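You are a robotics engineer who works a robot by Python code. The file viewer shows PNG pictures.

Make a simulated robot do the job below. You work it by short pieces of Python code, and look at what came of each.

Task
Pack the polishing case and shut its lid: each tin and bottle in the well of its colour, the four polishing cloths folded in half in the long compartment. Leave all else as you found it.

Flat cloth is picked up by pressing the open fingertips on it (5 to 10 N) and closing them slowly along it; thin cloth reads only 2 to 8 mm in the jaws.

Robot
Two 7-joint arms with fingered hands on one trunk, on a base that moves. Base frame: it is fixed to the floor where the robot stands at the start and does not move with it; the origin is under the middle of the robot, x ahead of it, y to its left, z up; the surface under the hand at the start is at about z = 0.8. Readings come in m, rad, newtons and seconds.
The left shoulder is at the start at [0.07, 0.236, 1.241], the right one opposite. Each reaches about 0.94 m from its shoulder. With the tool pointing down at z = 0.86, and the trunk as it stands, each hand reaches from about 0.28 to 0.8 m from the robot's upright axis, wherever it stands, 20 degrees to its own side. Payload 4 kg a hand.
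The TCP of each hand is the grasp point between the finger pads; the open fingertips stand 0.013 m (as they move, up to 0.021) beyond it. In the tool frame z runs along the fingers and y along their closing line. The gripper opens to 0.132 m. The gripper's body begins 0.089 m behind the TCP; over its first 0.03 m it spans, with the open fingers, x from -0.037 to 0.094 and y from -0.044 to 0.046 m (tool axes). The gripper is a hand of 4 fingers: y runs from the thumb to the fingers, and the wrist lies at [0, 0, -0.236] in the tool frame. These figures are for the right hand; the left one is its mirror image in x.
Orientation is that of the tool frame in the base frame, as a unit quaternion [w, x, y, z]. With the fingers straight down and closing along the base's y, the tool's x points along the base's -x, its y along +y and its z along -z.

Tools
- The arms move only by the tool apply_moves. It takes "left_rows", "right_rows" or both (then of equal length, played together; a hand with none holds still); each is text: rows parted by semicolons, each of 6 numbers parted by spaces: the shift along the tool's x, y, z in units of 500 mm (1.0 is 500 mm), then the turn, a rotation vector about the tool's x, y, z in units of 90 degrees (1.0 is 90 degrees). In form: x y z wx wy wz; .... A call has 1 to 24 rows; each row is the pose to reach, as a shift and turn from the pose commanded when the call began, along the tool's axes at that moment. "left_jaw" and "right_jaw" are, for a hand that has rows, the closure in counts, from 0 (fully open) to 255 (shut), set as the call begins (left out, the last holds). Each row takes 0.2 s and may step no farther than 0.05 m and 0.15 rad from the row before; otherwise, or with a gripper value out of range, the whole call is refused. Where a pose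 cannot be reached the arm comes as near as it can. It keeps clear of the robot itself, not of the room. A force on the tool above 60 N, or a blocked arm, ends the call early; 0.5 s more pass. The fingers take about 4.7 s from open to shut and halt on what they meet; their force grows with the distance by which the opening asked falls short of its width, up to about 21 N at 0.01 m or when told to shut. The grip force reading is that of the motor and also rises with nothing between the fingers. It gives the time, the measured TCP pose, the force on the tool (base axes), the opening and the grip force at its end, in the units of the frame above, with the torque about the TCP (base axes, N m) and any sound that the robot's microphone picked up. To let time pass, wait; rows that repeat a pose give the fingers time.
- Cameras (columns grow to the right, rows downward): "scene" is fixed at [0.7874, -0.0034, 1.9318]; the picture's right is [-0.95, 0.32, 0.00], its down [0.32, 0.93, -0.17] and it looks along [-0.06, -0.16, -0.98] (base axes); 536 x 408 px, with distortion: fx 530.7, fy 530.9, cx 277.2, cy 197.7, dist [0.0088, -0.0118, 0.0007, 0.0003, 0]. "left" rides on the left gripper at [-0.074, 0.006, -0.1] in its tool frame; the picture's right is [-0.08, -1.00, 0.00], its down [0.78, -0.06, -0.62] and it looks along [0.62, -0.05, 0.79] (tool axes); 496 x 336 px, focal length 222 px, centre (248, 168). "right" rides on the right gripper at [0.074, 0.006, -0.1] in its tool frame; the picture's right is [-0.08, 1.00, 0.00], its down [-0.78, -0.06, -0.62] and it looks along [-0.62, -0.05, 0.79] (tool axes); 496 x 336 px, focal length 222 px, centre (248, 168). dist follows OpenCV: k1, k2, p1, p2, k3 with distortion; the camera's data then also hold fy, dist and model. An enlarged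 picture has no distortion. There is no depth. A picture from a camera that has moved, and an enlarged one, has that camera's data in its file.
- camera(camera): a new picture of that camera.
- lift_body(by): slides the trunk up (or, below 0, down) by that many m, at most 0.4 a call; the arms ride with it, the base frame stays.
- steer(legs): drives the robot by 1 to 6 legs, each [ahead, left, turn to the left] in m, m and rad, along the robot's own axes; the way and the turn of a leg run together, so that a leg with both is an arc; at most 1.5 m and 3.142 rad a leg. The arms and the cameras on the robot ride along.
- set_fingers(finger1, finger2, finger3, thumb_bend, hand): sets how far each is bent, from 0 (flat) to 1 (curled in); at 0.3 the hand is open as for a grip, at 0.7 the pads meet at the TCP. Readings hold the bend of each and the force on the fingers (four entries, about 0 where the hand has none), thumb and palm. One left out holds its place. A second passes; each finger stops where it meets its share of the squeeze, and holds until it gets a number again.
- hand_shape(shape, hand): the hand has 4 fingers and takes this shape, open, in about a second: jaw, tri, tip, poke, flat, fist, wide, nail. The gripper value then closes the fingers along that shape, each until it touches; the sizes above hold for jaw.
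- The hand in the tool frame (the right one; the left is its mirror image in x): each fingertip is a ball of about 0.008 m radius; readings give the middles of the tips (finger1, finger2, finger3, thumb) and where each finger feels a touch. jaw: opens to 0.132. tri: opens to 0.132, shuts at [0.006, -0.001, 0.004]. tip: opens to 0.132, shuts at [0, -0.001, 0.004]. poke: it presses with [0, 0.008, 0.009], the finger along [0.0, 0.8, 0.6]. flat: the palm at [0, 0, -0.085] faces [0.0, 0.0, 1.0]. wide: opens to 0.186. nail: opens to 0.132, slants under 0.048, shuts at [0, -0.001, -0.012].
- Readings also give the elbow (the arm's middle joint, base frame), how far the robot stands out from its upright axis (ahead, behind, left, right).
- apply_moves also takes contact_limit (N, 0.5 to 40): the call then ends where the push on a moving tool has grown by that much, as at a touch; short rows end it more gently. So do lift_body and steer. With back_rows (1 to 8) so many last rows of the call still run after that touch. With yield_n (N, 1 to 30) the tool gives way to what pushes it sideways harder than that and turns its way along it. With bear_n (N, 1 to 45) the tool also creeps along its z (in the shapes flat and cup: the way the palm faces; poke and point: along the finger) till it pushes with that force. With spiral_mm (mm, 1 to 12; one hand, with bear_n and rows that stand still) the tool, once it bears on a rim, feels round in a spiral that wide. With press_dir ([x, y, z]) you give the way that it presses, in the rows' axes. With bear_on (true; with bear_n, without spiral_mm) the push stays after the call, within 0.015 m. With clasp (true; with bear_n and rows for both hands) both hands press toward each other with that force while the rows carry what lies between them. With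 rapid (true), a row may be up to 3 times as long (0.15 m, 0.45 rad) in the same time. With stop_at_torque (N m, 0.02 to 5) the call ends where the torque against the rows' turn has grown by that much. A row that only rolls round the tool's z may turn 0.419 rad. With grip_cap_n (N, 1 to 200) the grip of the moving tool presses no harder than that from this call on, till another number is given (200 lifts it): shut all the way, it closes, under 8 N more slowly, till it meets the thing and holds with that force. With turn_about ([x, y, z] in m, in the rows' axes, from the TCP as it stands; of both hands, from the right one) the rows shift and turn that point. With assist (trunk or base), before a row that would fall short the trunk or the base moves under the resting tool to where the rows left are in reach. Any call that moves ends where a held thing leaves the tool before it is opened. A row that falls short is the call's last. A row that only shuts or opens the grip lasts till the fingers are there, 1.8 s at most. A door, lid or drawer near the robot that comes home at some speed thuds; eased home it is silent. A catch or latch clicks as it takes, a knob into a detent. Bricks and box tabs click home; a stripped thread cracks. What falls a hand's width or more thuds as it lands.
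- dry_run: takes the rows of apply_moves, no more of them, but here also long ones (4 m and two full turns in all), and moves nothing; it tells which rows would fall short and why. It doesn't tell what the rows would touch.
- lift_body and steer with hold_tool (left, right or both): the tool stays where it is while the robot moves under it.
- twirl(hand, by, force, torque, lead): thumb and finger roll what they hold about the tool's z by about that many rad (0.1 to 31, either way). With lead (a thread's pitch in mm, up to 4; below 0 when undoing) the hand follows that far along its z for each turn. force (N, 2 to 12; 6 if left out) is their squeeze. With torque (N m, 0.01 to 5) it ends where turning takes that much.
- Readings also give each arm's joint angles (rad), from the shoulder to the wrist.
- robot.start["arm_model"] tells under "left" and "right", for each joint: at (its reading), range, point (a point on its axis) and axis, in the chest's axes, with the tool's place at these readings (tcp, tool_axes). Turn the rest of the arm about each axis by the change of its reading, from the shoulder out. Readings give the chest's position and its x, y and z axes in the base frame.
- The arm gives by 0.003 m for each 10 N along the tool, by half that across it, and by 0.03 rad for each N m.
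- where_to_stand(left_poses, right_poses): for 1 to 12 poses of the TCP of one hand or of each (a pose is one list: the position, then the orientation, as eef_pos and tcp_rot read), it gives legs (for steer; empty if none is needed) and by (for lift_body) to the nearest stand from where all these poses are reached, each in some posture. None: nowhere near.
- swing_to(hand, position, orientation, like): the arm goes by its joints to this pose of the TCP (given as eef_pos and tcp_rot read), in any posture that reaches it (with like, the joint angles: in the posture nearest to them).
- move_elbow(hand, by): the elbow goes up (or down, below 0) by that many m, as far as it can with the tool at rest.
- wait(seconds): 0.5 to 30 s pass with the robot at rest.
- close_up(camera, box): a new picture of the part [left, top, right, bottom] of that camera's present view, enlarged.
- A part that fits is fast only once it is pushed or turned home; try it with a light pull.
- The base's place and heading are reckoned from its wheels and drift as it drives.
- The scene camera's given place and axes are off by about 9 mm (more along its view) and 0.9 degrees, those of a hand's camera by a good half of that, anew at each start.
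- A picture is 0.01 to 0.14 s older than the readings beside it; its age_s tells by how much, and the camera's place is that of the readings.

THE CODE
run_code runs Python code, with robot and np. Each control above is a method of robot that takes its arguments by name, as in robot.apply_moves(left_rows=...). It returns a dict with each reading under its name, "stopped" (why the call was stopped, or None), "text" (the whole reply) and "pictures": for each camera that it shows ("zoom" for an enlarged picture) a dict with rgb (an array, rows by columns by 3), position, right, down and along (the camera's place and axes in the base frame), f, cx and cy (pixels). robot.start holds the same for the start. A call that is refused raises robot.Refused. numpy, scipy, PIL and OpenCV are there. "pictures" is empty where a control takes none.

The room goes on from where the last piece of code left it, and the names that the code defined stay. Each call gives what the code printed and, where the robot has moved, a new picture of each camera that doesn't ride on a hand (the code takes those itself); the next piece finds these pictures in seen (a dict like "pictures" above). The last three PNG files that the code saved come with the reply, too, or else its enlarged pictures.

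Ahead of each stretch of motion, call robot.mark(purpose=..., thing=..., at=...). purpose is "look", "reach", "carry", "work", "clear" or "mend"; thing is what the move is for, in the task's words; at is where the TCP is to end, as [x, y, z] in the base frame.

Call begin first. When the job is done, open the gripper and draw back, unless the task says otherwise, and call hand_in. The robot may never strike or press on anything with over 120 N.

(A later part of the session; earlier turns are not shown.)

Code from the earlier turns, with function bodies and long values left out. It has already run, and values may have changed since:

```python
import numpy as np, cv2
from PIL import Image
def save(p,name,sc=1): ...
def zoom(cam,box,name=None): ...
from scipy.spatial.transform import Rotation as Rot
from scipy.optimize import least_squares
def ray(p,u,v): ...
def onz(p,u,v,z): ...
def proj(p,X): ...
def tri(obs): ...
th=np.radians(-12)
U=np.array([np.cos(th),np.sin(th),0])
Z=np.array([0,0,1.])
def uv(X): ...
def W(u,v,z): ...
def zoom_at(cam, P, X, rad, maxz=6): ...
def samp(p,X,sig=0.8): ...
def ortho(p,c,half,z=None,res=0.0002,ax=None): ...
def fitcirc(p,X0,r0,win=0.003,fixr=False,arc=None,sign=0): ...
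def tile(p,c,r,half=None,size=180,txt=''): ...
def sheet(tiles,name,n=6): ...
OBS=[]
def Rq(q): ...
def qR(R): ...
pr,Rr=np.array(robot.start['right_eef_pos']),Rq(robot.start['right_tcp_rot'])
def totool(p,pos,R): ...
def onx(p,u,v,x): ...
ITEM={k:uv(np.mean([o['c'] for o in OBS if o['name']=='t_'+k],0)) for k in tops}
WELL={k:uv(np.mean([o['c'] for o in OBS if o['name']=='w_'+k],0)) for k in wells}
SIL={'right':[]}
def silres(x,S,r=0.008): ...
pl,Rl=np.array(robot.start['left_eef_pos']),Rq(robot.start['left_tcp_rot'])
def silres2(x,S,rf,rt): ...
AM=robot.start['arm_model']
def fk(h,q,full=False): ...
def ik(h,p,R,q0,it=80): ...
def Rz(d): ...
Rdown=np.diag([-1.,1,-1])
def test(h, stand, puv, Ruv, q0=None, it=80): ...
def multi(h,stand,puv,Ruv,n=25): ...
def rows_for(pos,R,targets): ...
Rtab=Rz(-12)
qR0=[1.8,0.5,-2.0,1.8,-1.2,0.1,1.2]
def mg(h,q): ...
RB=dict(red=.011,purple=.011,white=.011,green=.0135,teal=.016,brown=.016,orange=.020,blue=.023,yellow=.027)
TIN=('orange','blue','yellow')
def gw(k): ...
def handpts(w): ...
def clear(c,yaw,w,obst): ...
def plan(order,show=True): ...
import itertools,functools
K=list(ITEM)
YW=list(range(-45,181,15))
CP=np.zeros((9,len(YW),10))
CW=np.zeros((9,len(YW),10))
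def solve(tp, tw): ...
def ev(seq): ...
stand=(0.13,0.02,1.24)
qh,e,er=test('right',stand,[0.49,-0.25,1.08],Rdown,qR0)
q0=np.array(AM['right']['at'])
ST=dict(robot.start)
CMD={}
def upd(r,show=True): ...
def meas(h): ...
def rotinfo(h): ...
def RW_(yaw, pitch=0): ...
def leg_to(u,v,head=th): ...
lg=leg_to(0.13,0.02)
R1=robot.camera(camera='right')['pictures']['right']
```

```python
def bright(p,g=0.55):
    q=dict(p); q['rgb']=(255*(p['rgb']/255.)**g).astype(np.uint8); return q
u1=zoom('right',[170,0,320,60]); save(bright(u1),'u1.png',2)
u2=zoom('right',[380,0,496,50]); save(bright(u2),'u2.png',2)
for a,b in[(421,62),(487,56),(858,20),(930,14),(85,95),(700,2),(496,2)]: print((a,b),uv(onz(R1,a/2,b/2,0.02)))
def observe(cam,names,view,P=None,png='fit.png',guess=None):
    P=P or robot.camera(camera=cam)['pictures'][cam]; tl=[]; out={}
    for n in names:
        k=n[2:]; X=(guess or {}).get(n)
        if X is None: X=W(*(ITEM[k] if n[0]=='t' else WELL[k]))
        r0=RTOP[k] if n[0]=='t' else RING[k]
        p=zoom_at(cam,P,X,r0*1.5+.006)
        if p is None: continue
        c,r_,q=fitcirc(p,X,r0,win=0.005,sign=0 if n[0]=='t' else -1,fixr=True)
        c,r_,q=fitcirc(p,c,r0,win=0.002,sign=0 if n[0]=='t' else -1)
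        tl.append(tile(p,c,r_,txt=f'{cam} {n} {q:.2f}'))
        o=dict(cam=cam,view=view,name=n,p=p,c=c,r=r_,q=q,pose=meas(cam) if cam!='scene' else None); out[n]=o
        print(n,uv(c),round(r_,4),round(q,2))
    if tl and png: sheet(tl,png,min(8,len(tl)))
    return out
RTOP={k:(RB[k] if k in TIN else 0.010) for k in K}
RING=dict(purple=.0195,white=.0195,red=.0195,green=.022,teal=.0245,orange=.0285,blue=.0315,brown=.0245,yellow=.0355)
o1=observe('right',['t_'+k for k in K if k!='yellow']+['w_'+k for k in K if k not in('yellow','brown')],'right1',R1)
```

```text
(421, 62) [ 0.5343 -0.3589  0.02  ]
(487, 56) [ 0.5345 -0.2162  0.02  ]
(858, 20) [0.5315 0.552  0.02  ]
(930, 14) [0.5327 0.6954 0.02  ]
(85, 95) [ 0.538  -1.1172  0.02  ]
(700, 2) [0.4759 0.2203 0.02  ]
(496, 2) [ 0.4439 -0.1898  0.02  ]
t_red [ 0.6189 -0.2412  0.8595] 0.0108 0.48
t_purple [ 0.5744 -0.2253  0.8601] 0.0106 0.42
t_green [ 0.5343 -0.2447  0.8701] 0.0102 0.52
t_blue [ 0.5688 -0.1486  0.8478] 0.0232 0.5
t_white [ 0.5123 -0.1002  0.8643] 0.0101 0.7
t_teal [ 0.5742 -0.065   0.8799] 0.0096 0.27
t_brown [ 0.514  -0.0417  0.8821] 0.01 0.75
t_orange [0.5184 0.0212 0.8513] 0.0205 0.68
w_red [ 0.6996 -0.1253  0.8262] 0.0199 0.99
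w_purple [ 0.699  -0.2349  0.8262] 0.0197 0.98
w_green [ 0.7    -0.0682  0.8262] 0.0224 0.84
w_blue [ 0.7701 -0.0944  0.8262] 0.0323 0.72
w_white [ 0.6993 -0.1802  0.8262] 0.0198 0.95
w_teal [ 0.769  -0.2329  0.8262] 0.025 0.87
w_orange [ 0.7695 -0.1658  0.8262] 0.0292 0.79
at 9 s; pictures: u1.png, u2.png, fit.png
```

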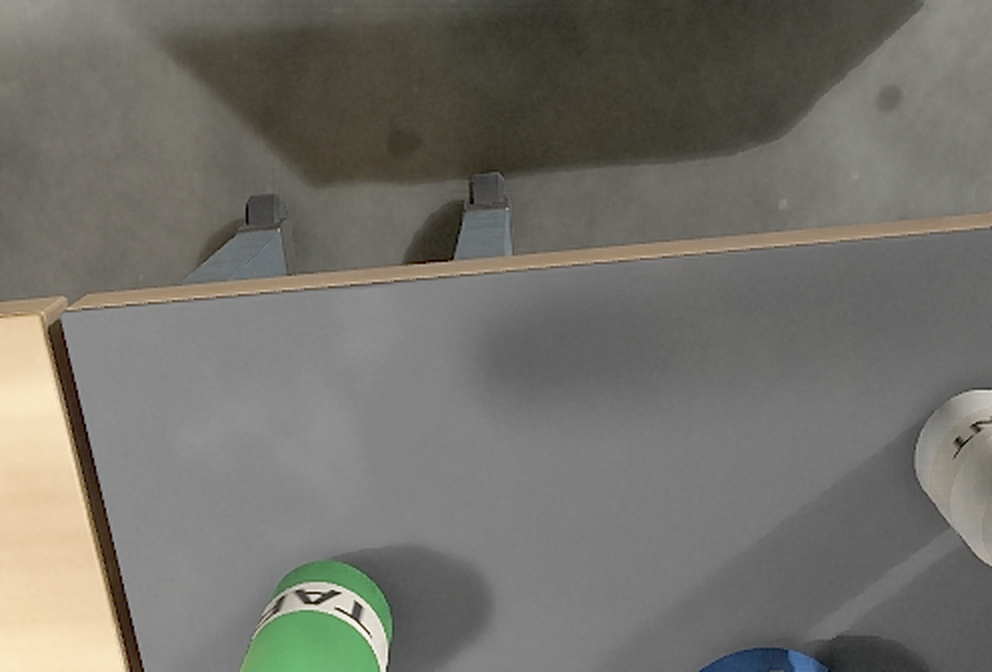

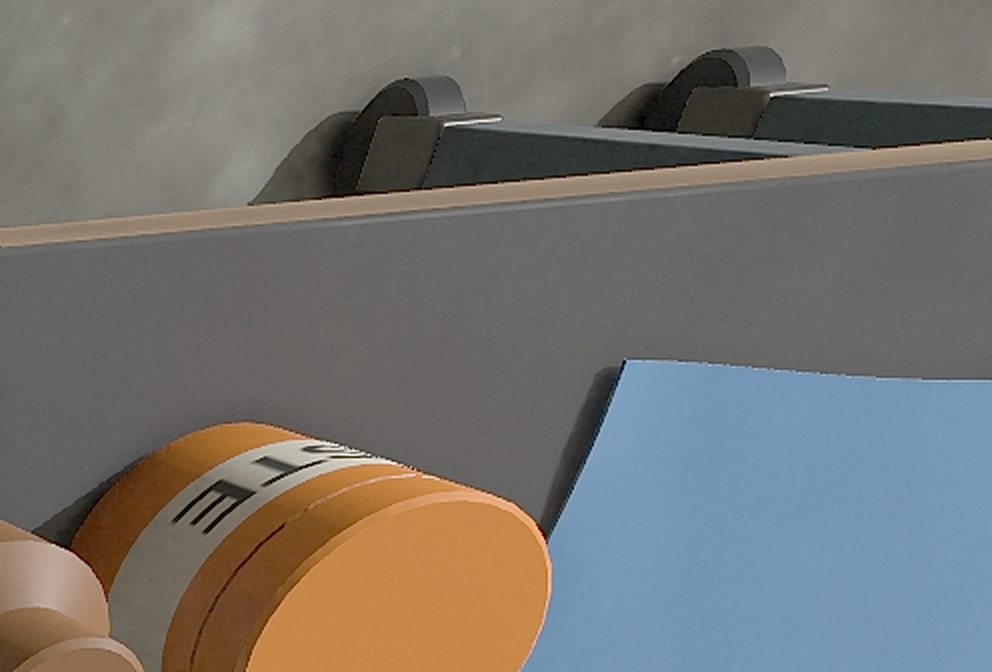

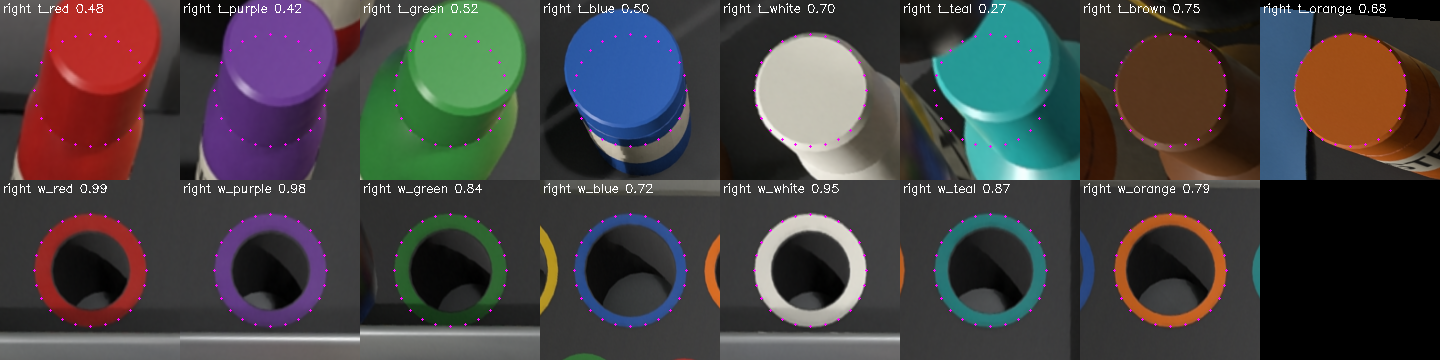

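```python
def refit(o,X,win=0.002):
    k=o['name'][2:]; r0=RTOP[k]
    c,r_,q=fitcirc(o['p'],X,r0,win=win,fixr=True); c,r_,q=fitcirc(o['p'],c,r0,win=0.001,fixr=True)
    o.update(c=c,r=r_,q=q); return tile(o['p'],c,r_,txt=f"{o['cam']} {o['name']} {q:.2f}")
tl=[]
for n,d in dict(t_red=(.0072,-.0015),t_purple=(.0072,-.0018),t_green=(.007,-.0034),t_blue=(.0092,.002),t_teal=(.006,0.0),t_white=(0,0),t_brown=(0,0),t_orange=(0,0)).items():
    tl.append(refit(o1[n],o1[n]['c']+W(d[0],d[1],0)))
for o in OBS:
    if o['cam']=='right': o['pose']=(pr,Rr)
    elif o['cam']=='left': o['pose']=(pl,Rl)
    if o['cam']=='scene' and o['name'] in('t_teal','t_brown'): tl.append(refit(o,o['c']+W(-.0025,-.0022,0),0.001))
OBS+=list(o1.values())
sheet(tl,'fit.png',5)
EPOCH={'right0':0,'left0':0,'right1':1}
def BA(ref,show=True):
    names=sorted({o['name'] for o in OBS}); views=sorted({o['view'] for o in OBS if o['cam']!='scene'}); eps=sorted(set(EPOCH[v] for v in views))
    ix={};n=0
    for key,m in [('scene',6),('right',6),('left',6),('rad',2),('zw',1)]+[(v,6) for v in views]+[(('e',e,h),3) for e in eps for h in('left','right')]+[(('b',e),3) for e in eps]+[(nm,3) for nm in names]:
        ix[key]=slice(n,n+m); n+=m
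    x0=np.zeros(n); x0[ix['rad']]=[.008,.01]; x0[ix['zw']]=.826
    for nm in names: x0[ix[nm]]=np.mean([o['c'] for o in OBS if o['name']==nm],0)
    piv=W(0.6,-0.1,0.85)
    def E(x,v,cam,pos):   # told -> true, as (R,t)
        e=x[ix[v]]; b=x[ix[('b',EPOCH[v])]]; a=x[ix[('e',EPOCH[v],cam)]]
        R1_=Rot.from_rotvec(e[3:]).as_matrix(); t1=pos-R1_@pos+e[:3]+a
        R2=Rot.from_rotvec([0,0,b[2]]).as_matrix(); t2=np.r_[b[:2],0]
        return R2@R1_,R2@t1+t2
    def res(x):
        out=[];Ec={}
        Mt={c:Rot.from_rotvec(x[ix[c]][3:]).as_matrix() for c in('scene','left','right')}
        for o in OBS:
            O=np.array(o['p']['position']); d=o['c']-O; L=np.linalg.norm(d); d=d/L; m=x[ix[o['cam']]]
            if o['cam']=='scene': O2=O+m[:3]; d2=Mt['scene']@d
            else:
                pos,R=o['pose']; O2=O+R@m[:3]; d2=R@Mt[o['cam']]@R.T@d
                if o['view'] not in Ec: Ec[o['view']]=E(x,o['view'],o['cam'],pos)
                Re,te=Ec[o['view']]; O2=Re@O2+te; d2=Re@d2
            sg=(0.0002 if o['name'][0]=='w' else 0.0005)
            out.append(np.cross(x[ix[o['name']]]-O2,d2)/sg)
            if o['name'][0]=='w': # ring size gives the range
                out.append([((x[ix[o['name']]]-O2)@d2/L*o['r']/(RING[o['name'][2:]]+.0001)-1)/0.01])
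        for h in('left','right'):
            out+= [silres2(x[ix[h]],SIL[h],*x[ix['rad']])/0.0005,x[ix[h]][:3]/.0035,x[ix[h]][3:]/.006]
        out+=[x[ix['scene']][:3]/.007,x[ix['scene']][3:]/.01,(x[ix['rad']]-[.008,.01])/.0005]
        for v in views: out+=[x[ix[v]][:3]/.001,x[ix[v]][3:]/.004]
        for e in eps:
            out+=[x[ix[('b',e)]]/(1e-5 if e==0 else np.array([.006,.006,.008]))]
            for h in('left','right'): out+=[x[ix[('e',e,h)]]/.002]
        for nm in names:
            if nm[0]=='w': out.append((x[ix[nm]][2:]-x[ix['zw']])/.0001)
        return np.concatenate([np.ravel(a) for a in out])
    so=least_squares(res,x0,loss='soft_l1',f_scale=2,x_scale=0.003,max_nfev=30); x=so.x
    pos=[o['pose'][0] for o in OBS if o['view']==ref][0]; cam=[o['cam'] for o in OBS if o['view']==ref][0]
    Re,te=E(x,ref,cam,pos)
    sol={nm:uv(Re.T@(x[ix[nm]]-te)) for nm in names}
    if show:
        print('rms',np.sqrt(np.mean(so.fun**2)))
        for k in ix:
            if k not in names: print(k,x[ix[k]])
        for k in K: print(k,sol.get('t_'+k),sol.get('w_'+k))
    return sol,{k:x[v] for k,v in ix.items()},(Re,te)
SOL,PAR,EREF=BA('right1')
```

```text
rms 0.38646040151811895
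scene [-0.0027  0.0036 -0.0004 -0.0021  0.0035 -0.0006]
right [ 0.0007  0.0067 -0.0064  0.0053  0.01   -0.0008]
left [-0.0037  0.0027 -0.0033  0.0043 -0.0015  0.0011]
rad [0.0082 0.0098]
zw [0.8304]
left0 [ 0.0002  0.0002  0.0006 -0.0034 -0.001  -0.0011]
right0 [-0.     -0.0003 -0.0002 -0.0015  0.0002  0.0016]
right1 [-0.0001  0.     -0.0003 -0.0016  0.0041  0.0001]
('e', 0, 'left') [0.0007 0.0007 0.0026]
('e', 0, 'right') [-0.0001 -0.0011 -0.0008]
('e', 1, 'left') [-0. -0.  0.]
('e', 1, 'right') [-0.0003  0.0001 -0.0014]
('b', 0) [ 0. -0. -0.]
('b', 1) [-0.0031  0.0005 -0.001 ]
red [ 0.6204 -0.2373  0.8704] [ 0.6926 -0.1208  0.8331]
purple [ 0.5753 -0.2209  0.8719] [ 0.6928 -0.2293  0.8328]
green [ 0.535  -0.2413  0.8815] [ 0.6925 -0.0646  0.8332]
blue [ 0.5719 -0.1418  0.8564] [ 0.7608 -0.0906  0.8334]
white [ 0.5078 -0.0961  0.8719] [ 0.6927 -0.1751  0.8329]
teal [ 0.5727 -0.0631  0.8907] [ 0.761  -0.2272  0.8331]
brown [ 0.5093 -0.0385  0.8905] [ 0.6925 -0.0064  0.8334]
yellow [0.5804 0.002  0.8551] [ 0.7607 -0.0144  0.8336]
orange [0.514  0.0249 0.8579] [ 0.7609 -0.1609  0.8332]
at 9 s; pictures: fit.png
```

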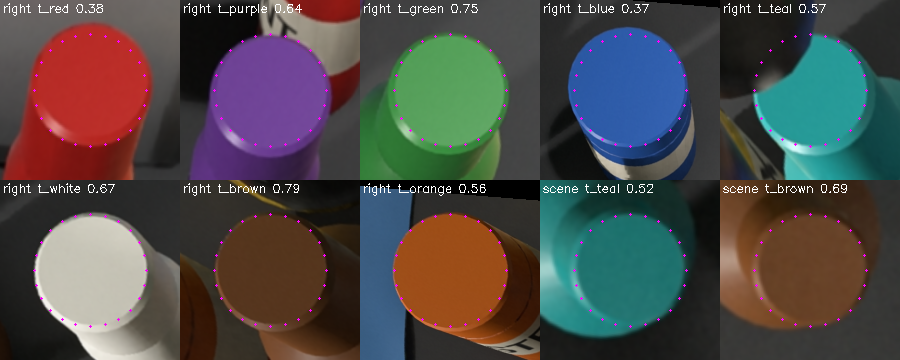

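```python
def corr(p,cam,pose=None):
    q={k:v for k,v in p.items()}; m=PAR[cam]; M=Rot.from_rotvec(m[3:]).as_matrix()
    if cam=='scene':
        Re,te=EREF; q['position']=Re.T@(p['position']+m[:3]-te); A=Re.T@M
    else:
        pos,R=pose or meas(cam); q['position']=p['position']+R@m[:3]; A=R@M@R.T
    for k in('right','down','along'): q[k]=A@p[k]
    q['raw']=p
    return q
def pic(cam): return corr(robot.camera(camera=cam)['pictures'][cam],cam)
def czoom(cam,P,X,rad,maxz=6):
    p=zoom_at(cam,P,X,rad,maxz); return None if p is None else corr(p,cam)
for k in K: ITEM[k]=SOL['t_'+k]; WELL[k]=SOL['w_'+k]
def cnt(w): return int(round(np.clip(255*(1-w/0.132),0,255)))
def curve(P,rad=0.03):
    P=[np.array(p,float) for p in P]; out=[P[0]]
    for i in range(1,len(P)-1):
        a,b,c=P[i-1],P[i],P[i+1]; la,lc=np.linalg.norm(a-b),np.linalg.norm(c-b)
        if la<1e-6 or lc<1e-6: continue
        rr=rad[i-1] if not np.isscalar(rad) else rad
        r_=min(rr,la*(1 if i==1 else .5),lc*(1 if i==len(P)-2 else .5)); p0=b+(a-b)/la*r_; p2=b+(c-b)/lc*r_
        out+=[(1-t)**2*p0+2*t*(1-t)*b+t*t*p2 for t in np.linspace(0,1,12)]
    out.append(P[-1]); return np.array(out)
def ease(n,a=0.25,b=0.3):
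    t=(np.arange(400)+.5)/400; v=np.minimum(1,np.minimum(t/a if a else 1+t,(1-t)/b if b else 1+t)); s_=np.r_[0,np.cumsum(v)]/v.sum()
    return np.interp(np.arange(1,n+1)/n,np.linspace(0,1,401),s_)
def traj(h,pts,R1=None,n=None,step=0.035,rad=0.03,rwin=(0,1),a=0.25,b=0.3,start=None):
    p0,R0_=start or CMD[h]; R1=R0_ if R1 is None else R1
    C=curve([p0]+[W(*p) for p in pts],rad); s_=np.r_[0,np.cumsum(np.linalg.norm(np.diff(C,axis=0),axis=1))]; L=s_[-1]
    rv=Rot.from_matrix(R0_.T@R1).as_rotvec(); ang=np.linalg.norm(rv); pk=1/(1-(a+b)/2)
    if n is None: n=max(2,int(np.ceil(max(L*pk/step,ang*pk/(rwin[1]-rwin[0])/0.135))))
    out=[]
    for e in ease(n,a,b):
        p=np.array([np.interp(e*L,s_,C[:,i]) for i in range(3)]) if L>1e-9 else p0
        out.append((p,R0_@Rot.from_rotvec(rv*np.clip((e-rwin[0])/(rwin[1]-rwin[0]),0,1)).as_matrix()))
    return out
def run(show=True,dry=False,**kw):
    T={h:kw.pop(h) for h in('left','right') if h in kw}
    n=max(len(t) for t in T.values())
    for h,t in T.items():
        t=list(t)+[t[-1]]*(n-len(t)); T[h]=t; kw[h+'_rows']=rows_for(*CMD[h],t)
    if dry:
        print(robot.dry_run(**{k:v for k,v in kw.items() if k.endswith('_rows')})['text']); return
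    r=upd(robot.apply_moves(**kw),show)
    for h,t in T.items():
        m=meas(h); err=np.linalg.norm(m[0]-t[-1][0])
        if r['stopped'] or 'bear_n' in kw or 'yield_n' in kw: CMD[h]=(m[0],t[-1][1] if np.linalg.norm(Rot.from_matrix(m[1].T@t[-1][1]).as_rotvec())<0.02 else m[1])
        else:
            CMD[h]=t[-1]
            if show: print('  ',h,'off',uv(m[0]-t[-1][0]))
    return r
CMD['right']=(W(0.495,-0.20,1.04),RW_(0)); CMD['left']=meas('left')
it=ITEM['purple']
tr=traj('right',[(it[0],it[1],0.97),(it[0],it[1],it[2]+0.035)],n=16,rad=0.06)
tlf=traj('left',[(0.62,0.30,1.08)],RW_(90),n=16)
run(dry=True,right=tr,left=tlf)
```

```text
every row is in reach
left fingertips at the last pose, as now bent (base frame): [[0.6, 0.203, 1.075], [0.595, 0.181, 1.075], [0.591, 0.158, 1.075], [0.742, 0.15, 1.076]]
right fingertips at the last pose, as now bent (base frame): [[0.51, -0.259, 0.902], [0.532, -0.263, 0.902], [0.555, -0.268, 0.902], [0.501, -0.409, 0.903]]
at 9 s; pictures: scene
```

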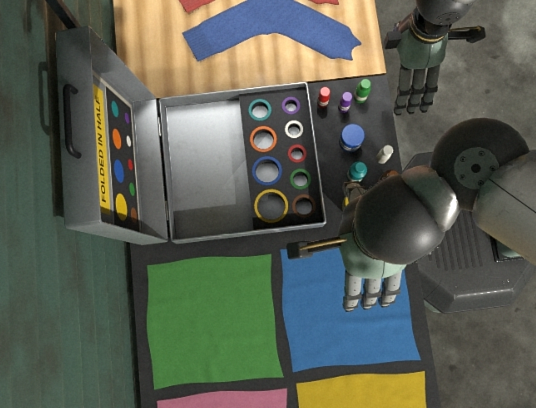

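```python
d=robot.dry_run(right_rows=rows_for(*CMD['right'],tr),left_rows=rows_for(*CMD['left'],tlf))
if 'fall short' not in d['text'] or 'no row' in d['text'].lower():
    robot.mark(purpose='reach',thing='purple bottle',at=list(tr[-1][0]))
    r=run(right=tr,left=tlf,right_jaw=cnt(0.042))
    print(r['right_fingertips'])
    R2=pic('right'); save(R2,'r2.png',2); L2=pic('left'); save(L2,'l2.png',2)
```

```text
t 13.5 stopped: None base [0.1276, -0.0037, -0.203] chest [0.1319, -0.0057, 1.2407]
  left [0.6187 0.3006 1.0798] rot [90.1 -0.  -0.2] F [0.1, 0.4, 0.3] w 0.1319 g 0.0 q [2.426, 0.756, -2.269, 1.932, -1.312, 0.527, -0.543]
  right [ 0.5755 -0.2206  0.9076] rot [ 0.1  0.1 -0.1] F [-0.3, 0.0, 0.0] w 0.0421 g 0.0 q [2.007, 0.808, -2.21, 2.114, -1.155, 0.096, 1.236]
   left off [-0.0013  0.0006 -0.0002]
   right off [0.0002 0.0004 0.0007]
[[0.0234, 0.0299, 0.0046], [0.0002, 0.0295, 0.0051], [-0.0232, 0.0289, 0.0051], [-0.0002, -0.0301, 0.0032]]
at 14 s; pictures: scene, r2.png, l2.png
```

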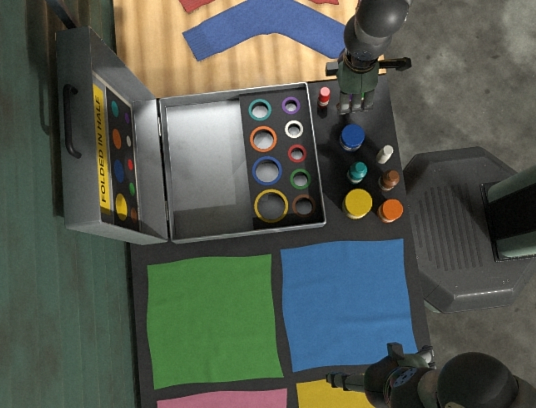

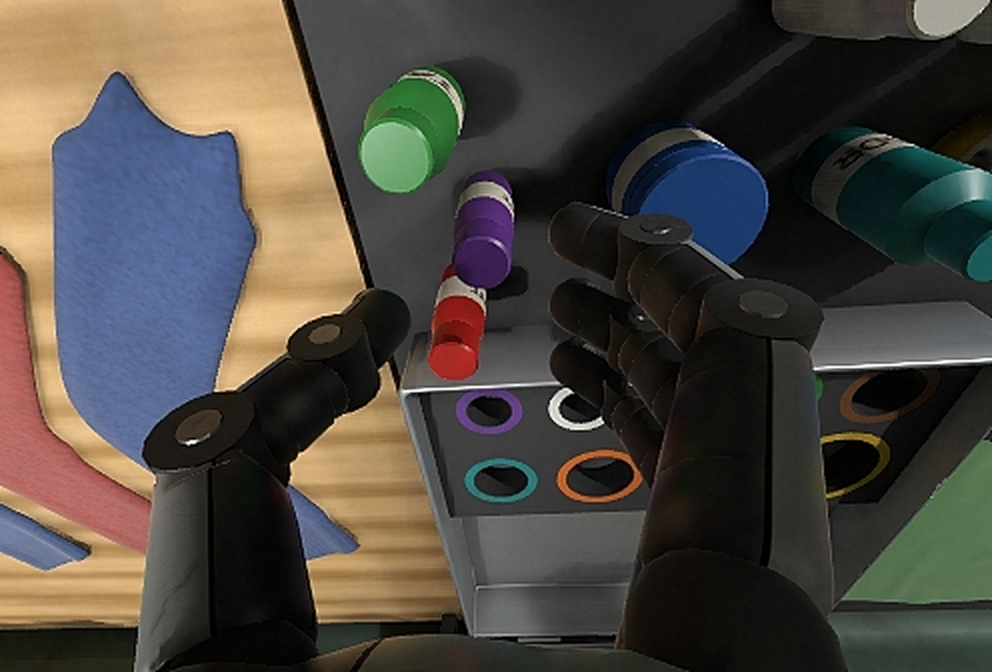

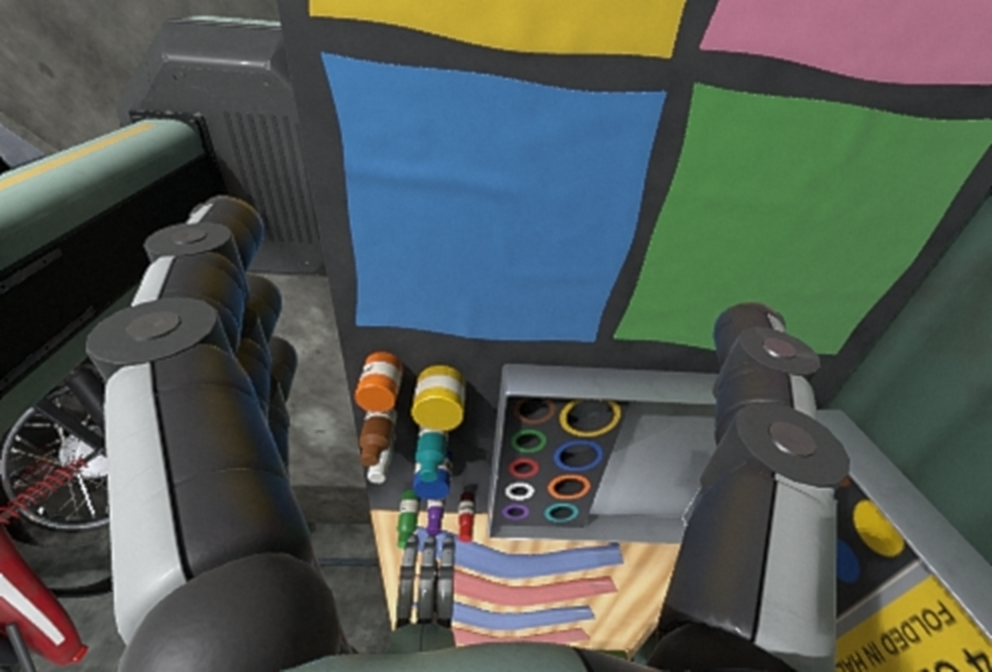

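```python
Rt2=totool(R2,*meas('right'))
for n,(a,b,x) in dict(thDIP=(322,333,.010),thPIP=(199,426,.011),fDIP=(655,226,.031),fPIP=(762,302,.032)).items(): print(n,onx(Rt2,a/2,b/2,x))
def draw(p,circles,name,sc=2,lines=()):
    im=cv2.resize(p['rgb'],None,fx=sc,fy=sc,interpolation=cv2.INTER_CUBIC)
    for c,r_,col in circles:
        q=proj(p,np.array([c+r_*np.array([np.cos(a),np.sin(a),0]) for a in np.linspace(0,6.283,36,endpoint=False)]))
        for a,b in q: cv2.circle(im,(int(round((a+.5)*sc-.5)),int(round((b+.5)*sc-.5))),1,col,-1)
    for A_,B_,col in lines:
        q=proj(p,np.linspace(A_,B_,40))
        for a,b in q:
            if abs(a)<5000 and abs(b)<5000: cv2.circle(im,(int(round((a+.5)*sc-.5)),int(round((b+.5)*sc-.5))),1,col,-1)
    Image.fromarray(im).save(name)
zz=corr(zoom('right',[170,25,310,200]),'right')
cs=[]
for k in('purple','red','green'):
    cs+=[(W(*ITEM[k]),0.010,(255,255,0)),(W(*ITEM[k][:2],0.805),RB[k],(0,255,255))]
draw(zz,cs,'a.png',3)
zz2=corr(zoom('left',[170,165,330,290]),'left')
cs=[]
for k in K: cs+=[(W(*ITEM[k]),RTOP[k],(255,255,0)),(W(*WELL[k]),RING[k],(255,0,255)),(W(*ITEM[k][:2],0.805),RB[k],(0,255,255))]
draw(zz2,cs,'b.png',3)
```

```text
thDIP [ 0.01   -0.0386 -0.0148]
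thPIP [ 0.011  -0.0536 -0.0457]
fDIP [ 0.031   0.0436 -0.0108]
fPIP [ 0.032   0.0513 -0.0444]
at 14 s; pictures: a.png, b.png
```

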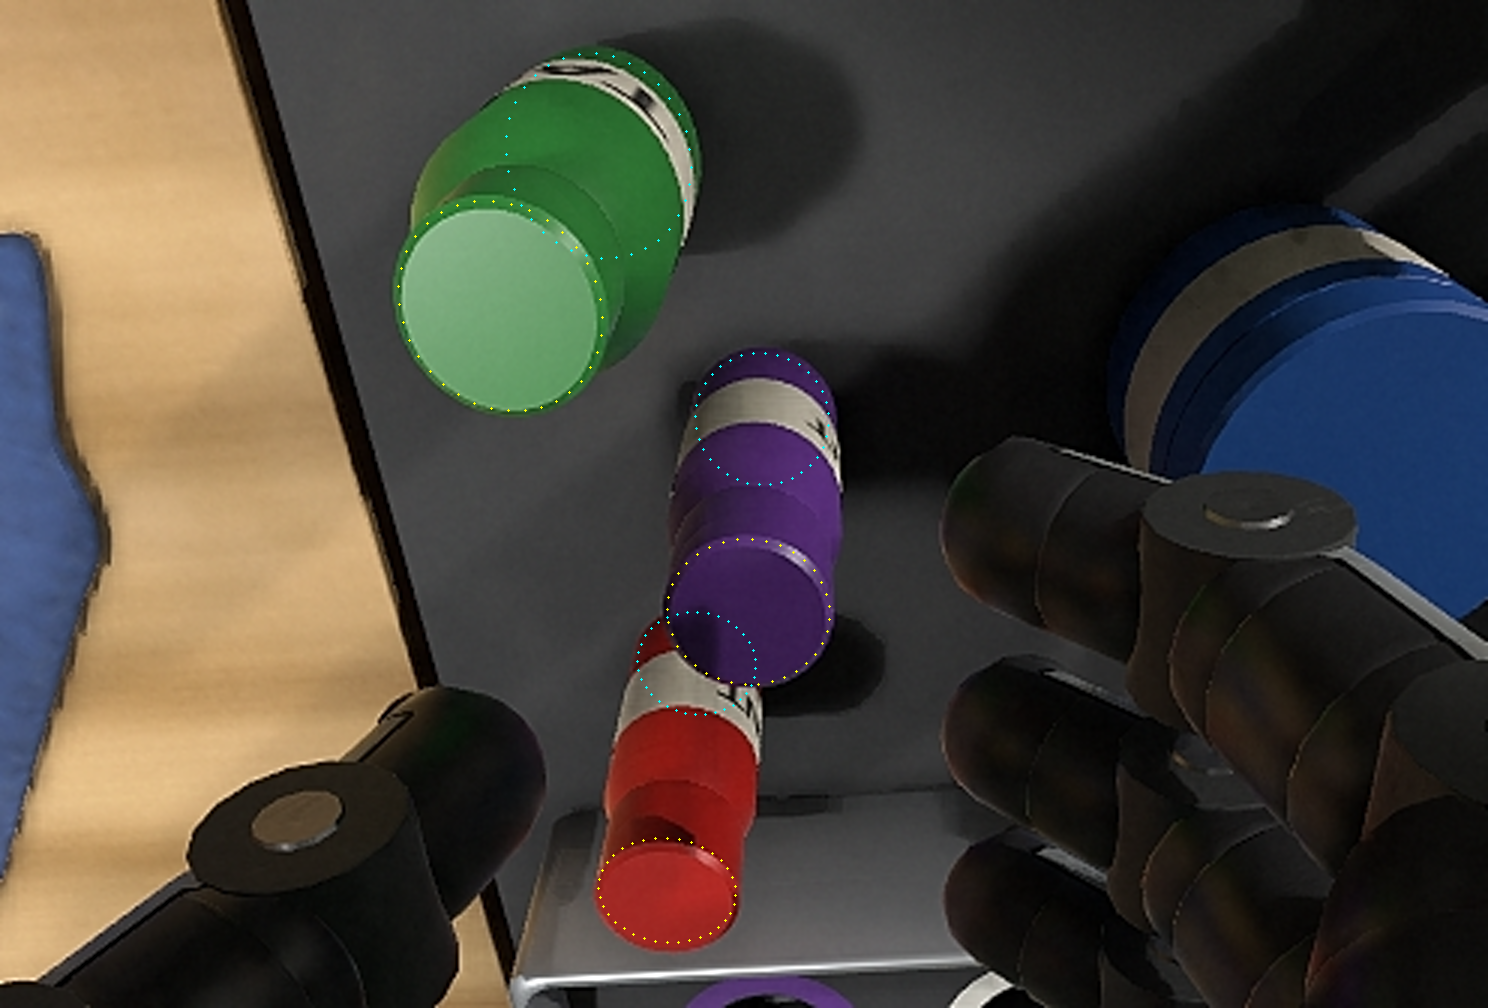

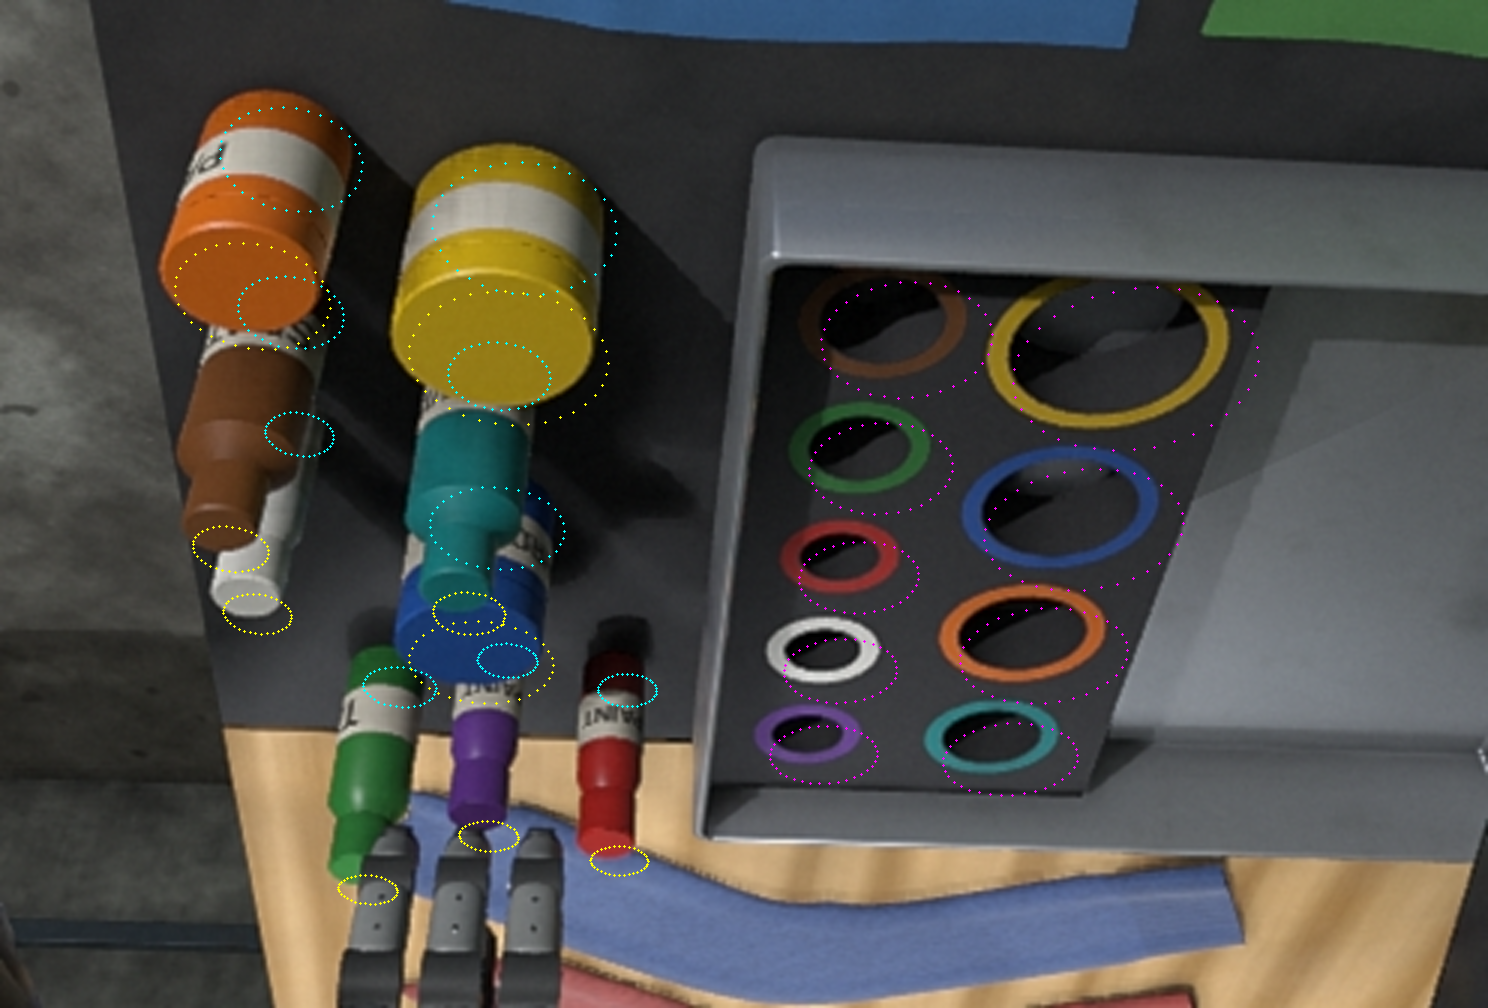

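```python
ZT=0.804
RB.update(red=.0115,purple=.0115,white=.0115,green=.014,teal=.0165,brown=.0165,orange=.0205,blue=.0235,yellow=.0275)
def fing(): 
    print('  tips',np.array(ST['right_fingertips']).round(4).tolist(),'forces',ST['right_finger forces'])
it=ITEM['purple']
robot.mark(purpose='reach',thing='purple bottle',at=list(W(it[0],it[1],it[2]-0.0035)))
r=run(right=traj('right',[(it[0],it[1]-0.0003,it[2]-0.0035)],n=4))
Rg=pic('right')
r=run(right=[CMD['right']],right_jaw=cnt(0.015),grip_cap_n=10); fing()
Rg2=pic('right')
cs=[(W(*it),0.010,(255,255,0)),(W(*it[:2],ZT),RB['purple'],(0,255,255))]
draw(corr(zoom('right',[170,60,310,200]),'right'),cs,'a.png',2); save(Rg,'b.png',2)
```

```text
t 14.6 stopped: None base [0.1276, -0.0037, -0.203] chest [0.1321, -0.0057, 1.2406]
  left [0.6189 0.3006 1.08  ] rot [90.1 -0.  -0.2] F [0.0, 0.4, 0.0] w 0.1319 g 0.1 q [2.426, 0.756, -2.269, 1.932, -1.312, 0.527, -0.543]
  right [ 0.5753 -0.2216  0.8683] rot [ 0.1  0.2 -0.1] F [-0.2, -0.1, 0.2] w 0.0421 g 0.1 q [1.873, 0.813, -2.171, 2.072, -1.145, 0.005, 1.201]
   right off [-0.0001 -0.0004 -0.0001]
t 16.1 stopped: None base [0.1276, -0.0037, -0.203] chest [0.132, -0.0057, 1.2406]
  left [0.6188 0.3006 1.0799] rot [90.1 -0.  -0.2] F [0.1, 0.4, 0.0] w 0.1319 g 0.1 q [2.426, 0.756, -2.269, 1.93, -1.312, 0.527, -0.543]
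  right [ 0.5754 -0.2215  0.8688] rot [ 0.1  0.1 -0.1] F [-0.2, -0.2, 0.1] w 0.0188 g 9.5 q [1.874, 0.815, -2.171, 2.072, -1.145, 0.005, 1.201]
   right off [ 0.0001 -0.0003  0.0004]
  tips [[0.023, 0.0126, 0.0027], [0.0003, 0.0189, 0.0062], [-0.0224, 0.0126, 0.0037], [0.0002, -0.0149, 0.0013]] forces [0.0, 4.6, 0.0, 0.1, 4.6, 0.1]
at 16 s; pictures: scene, a.png, b.png
```

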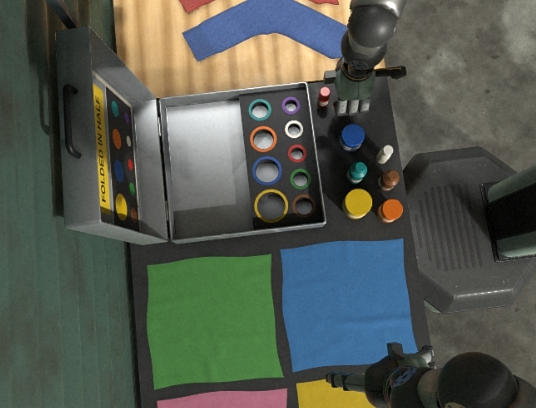

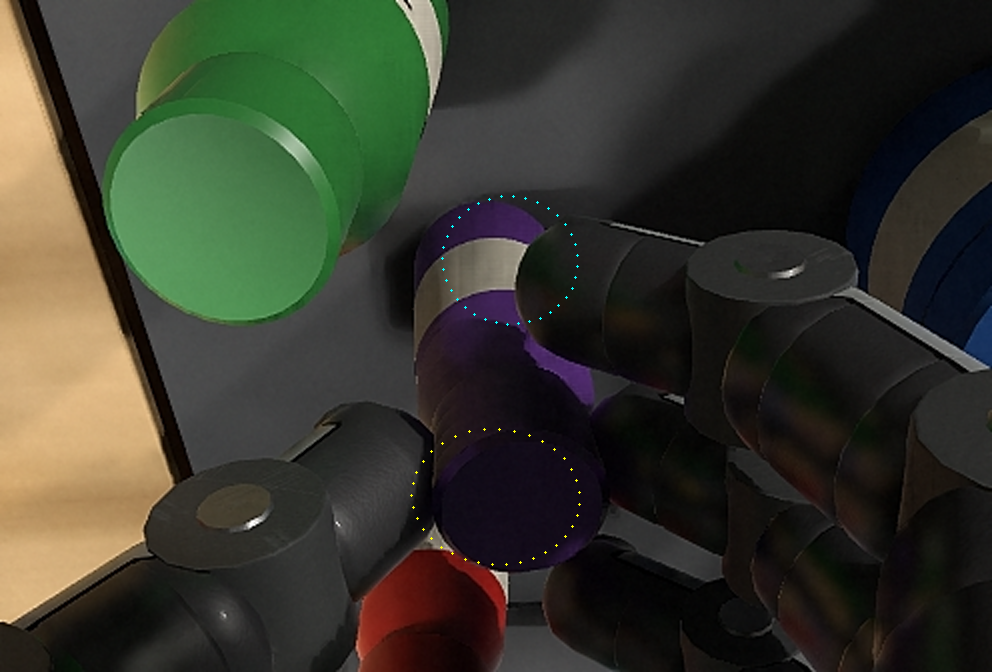

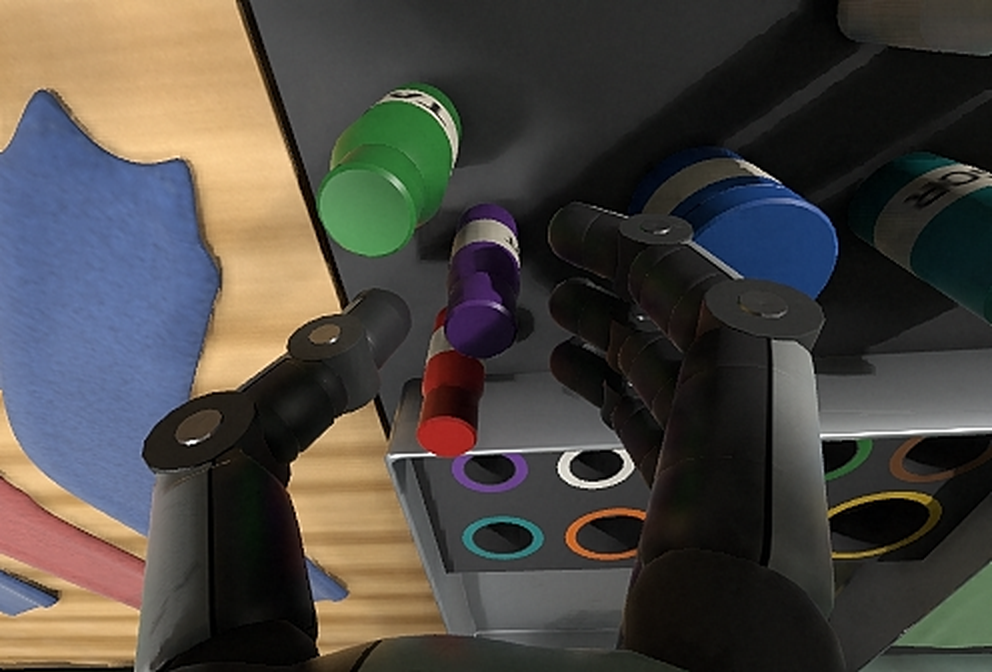

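```python
def edgefit(p,x0,model,wins=(0.004,0.002,0.001,0.0006),prior=None):
    # model(x)-> points (N,3), outward normals (N,3); fits x so the points lie on picture edges
    x=np.array(x0,float)
    for wn in wins:
        P,N=model(x); rs=np.arange(-wn,wn,0.00005)
        I=np.sqrt(np.maximum(samp(p,P[:,None,:]+N[:,None,:]*rs[None,:,None]),0))
        G=np.nan_to_num(np.linalg.norm(I[:,6:]-I[:,:-6],axis=-1)); j=G.argmax(1); g=G.max(1)
        Q=P+N*rs[j+3][:,None]; wt=np.minimum(g/1.5,1)
        def fn(y):
            P2,_=model(y); e=wt*((P2-Q)*N).sum(1)
            return np.r_[e,(y-x0)*0.02]
        x=least_squares(fn,x,loss='cauchy',f_scale=0.0002,x_scale=0.001).x
    P2,_=model(x); ok=(np.abs(((P2-Q)*N).sum(1))<0.0003)&(wt>0.3)
    return x,P2,ok
def arcmodel(p,z,r,a0,a1,n=40):
    def m(x):
        c=np.array([x[0],x[1],z]); d=p['position']-c; b=np.arctan2(d[1],d[0]); A=b+np.radians(np.linspace(a0,a1,n))
        N=np.stack([np.cos(A),np.sin(A),0*A],-1); return c+r*N,N
    return m
def dots(p,sets,name,sc=2):
    im=cv2.resize(bright(p,0.7)['rgb'],None,fx=sc,fy=sc,interpolation=cv2.INTER_CUBIC)
    for P,ok in sets:
        for (a,b),o in zip(proj(p,P),ok): cv2.circle(im,(int(round((a+.5)*sc-.5)),int(round((b+.5)*sc-.5))),1,(0,255,0) if o else (255,0,0),-1)
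    Image.fromarray(im).save(name)
zz=corr(zoom('right',[195,85,295,190]),'right')
xb,Pb,okb=edgefit(zz,W(it[0],it[1]-.002,0)[:2],arcmodel(zz,ZT+.0005,RB['purple'],-30,85))
xt,Pt,okt=edgefit(zz,W(it[0],it[1]+.0027,0)[:2],arcmodel(zz,it[2]-.0008,0.0104,80,280),wins=(0.0015,0.001,0.0006))
dots(zz,[(Pb,okb),(Pt,okt)],'a.png',3)
print(uv(np.r_[xb,ZT]),uv(np.r_[xt,it[2]]),okb.mean(),okt.mean())
```

```text
[ 0.5755 -0.2249  0.804 ] [ 0.5771 -0.2185  0.8719] 0.85 0.875
at 16 s; pictures: a.png
```

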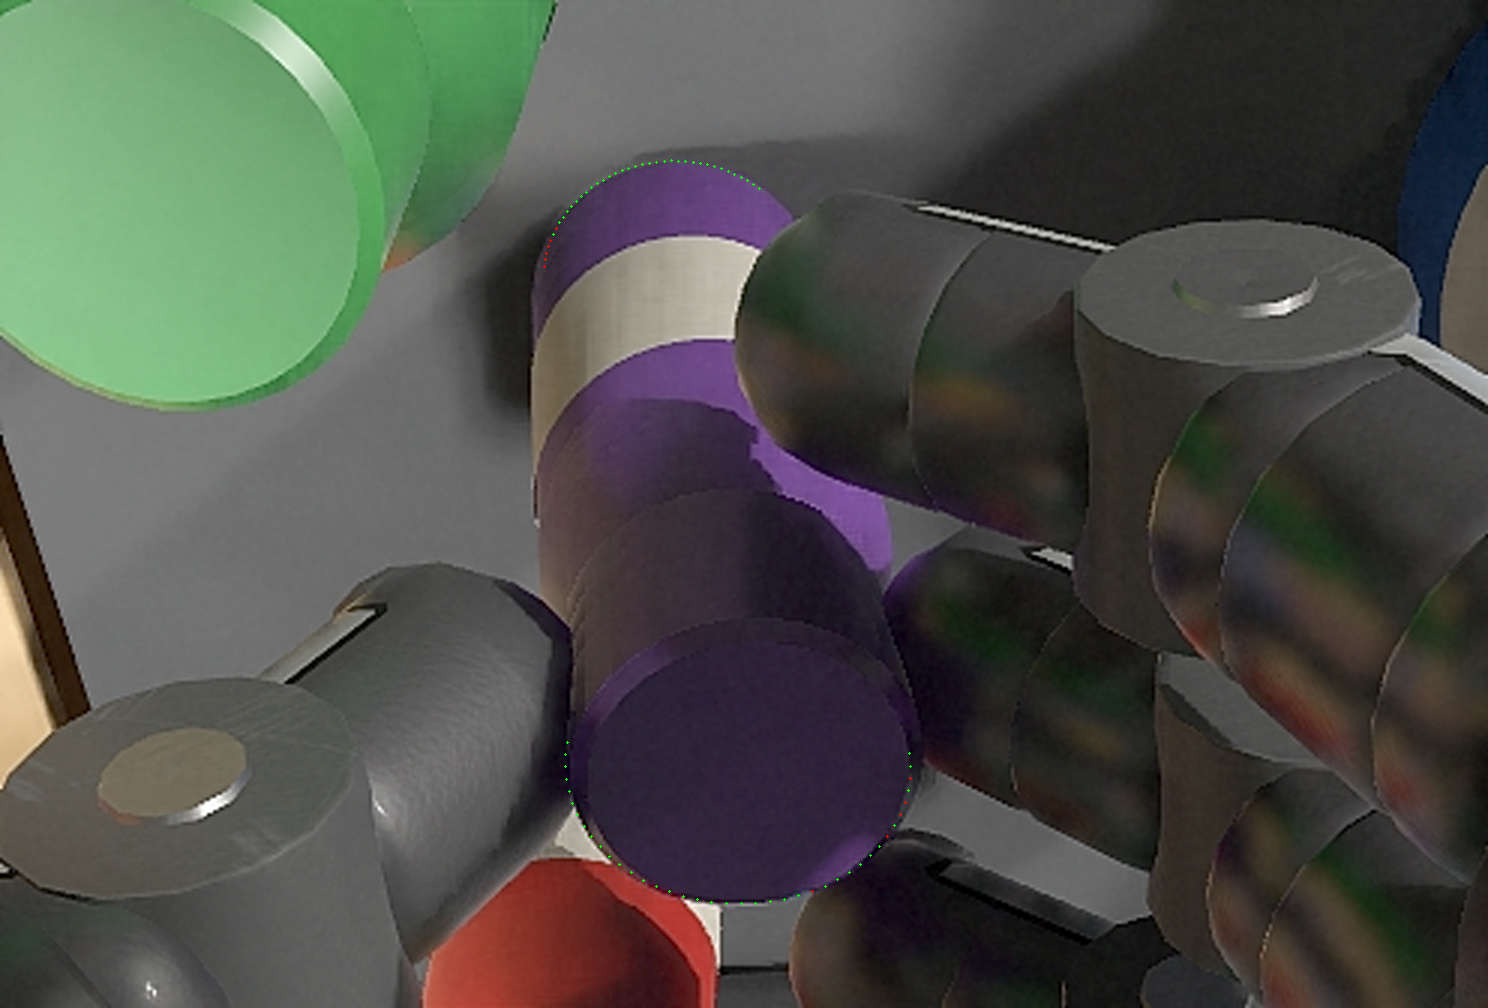

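```python
def sethold(bot,top,axis_x=True):
    pos,R=meas('right'); b=R.T@(bot-pos); a=R.T@(top-bot); a/=np.linalg.norm(a)
    HOLD.update(b=b,a=a); print('hold b',b,'lean deg',np.degrees(a[:2]))
HOLD={}
def place_pose(k,yaw,zbot,off=(0,0)):
    R0_=RW_(yaw); a=R0_@HOLD['a']; ax=np.cross(a,Z); ang=np.arcsin(np.linalg.norm(ax))
    R=Rot.from_rotvec(ax/(np.linalg.norm(ax)+1e-12)*ang).as_matrix()@R0_
    return uv(W(WELL[k][0]+off[0],WELL[k][1]+off[1],zbot)-R@HOLD['b']),R
sethold(np.r_[xb,ZT],np.r_[xt,it[2]]-0.001*U)
pp,Rp=place_pose('purple',0,0.833+0.010); print(pp)
c0=uv(CMD['right'][0])
tr=traj('right',[(c0[0],c0[1],0.962),(pp[0],pp[1],0.962),pp],Rp,step=0.028,rad=[0.02,0.03],rwin=(0.3,0.8)); print(len(tr))
robot.mark(purpose='carry',thing='purple bottle',at=list(W(*pp)))
r=run(right=tr); fing()
def look_held(k,name='a.png',well=True):
    pos,R=meas('right'); P=pic('right'); bot=pos+R@HOLD['b']; top=bot+R@HOLD['a']*(ITEM[k][2]-ZT)
    zz=czoom('right',P,(bot+top)/2,RB[k]+0.028)
    xb,Pb,okb=edgefit(zz,bot[:2],arcmodel(zz,bot[2]+.0005,RB[k],-30,85),wins=(0.003,0.002,0.001,0.0006))
    rt=0.0106 if k not in TIN else RB[k]
    xt,Pt,okt=edgefit(zz,top[:2],arcmodel(zz,top[2]-.0008,rt,80,280),wins=(0.002,0.001,0.0006))
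    sets=[(Pb,okb),(Pt,okt)]; out=dict(bot=np.r_[xb,bot[2]],top=np.r_[xt,top[2]],zz=zz)
    print('bottom',uv(out['bot']),okb.mean(),'pred',uv(bot),'top',uv(out['top']),okt.mean())
    if well:
        wc=W(*WELL[k]); xw,Pw,okw=edgefit(zz,wc[:2],arcmodel(zz,wc[2],RING[k],-60,130,60),wins=(0.0025,0.0015,0.001,0.0006)); sets.append((Pw,okw))
        out['well']=np.r_[xw,wc[2]]; print('well',uv(out['well']),okw.mean(),'known',WELL[k],'need',uv(out['well']-out['bot'])[:2]*1000)
    dots(zz,sets,name,2); return out
h=look_held('purple')
```

```text
hold b [-0.0002 -0.0032  0.0648] lean deg [-0.3356  5.1861]
[ 0.6921 -0.232   0.9078]
13
t 19.2 stopped: None base [0.1276, -0.0037, -0.203] chest [0.1326, -0.006, 1.2406]
  left [0.6187 0.3011 1.08  ] rot [90.1 -0.  -0.2] F [0.1, 0.4, -0.1] w 0.1319 g 0.1 q [2.428, 0.757, -2.269, 1.932, -1.314, 0.527, -0.545]
  right [ 0.6925 -0.2318  0.9076] rot [ 0.1 -0.5  4.9] F [-0.4, 0.1, -0.4] w 0.0172 g 4.3 q [1.887, 0.723, -2.126, 1.653, -1.134, 0.251, 0.923]
   right off [ 0.0004  0.0002 -0.0002]
  tips [[0.0232, 0.0137, 0.004], [0.0001, 0.0172, 0.0062], [-0.0227, 0.0142, 0.0054], [-0.0007, -0.0185, 0.0034]] forces [0.1, 1.5, 0.1, 0.0, 1.6, 0.1]
bottom [ 0.6929 -0.2275  0.8428] 0.975 pred [ 0.6933 -0.2295  0.8428] top [ 0.693  -0.2313  0.9107] 0.725
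well [ 0.6919 -0.2287  0.8328] 1.0 known [ 0.6928 -0.2293  0.8328] need [-1.0085 -1.2132]
at 19 s; pictures: scene, a.png
```

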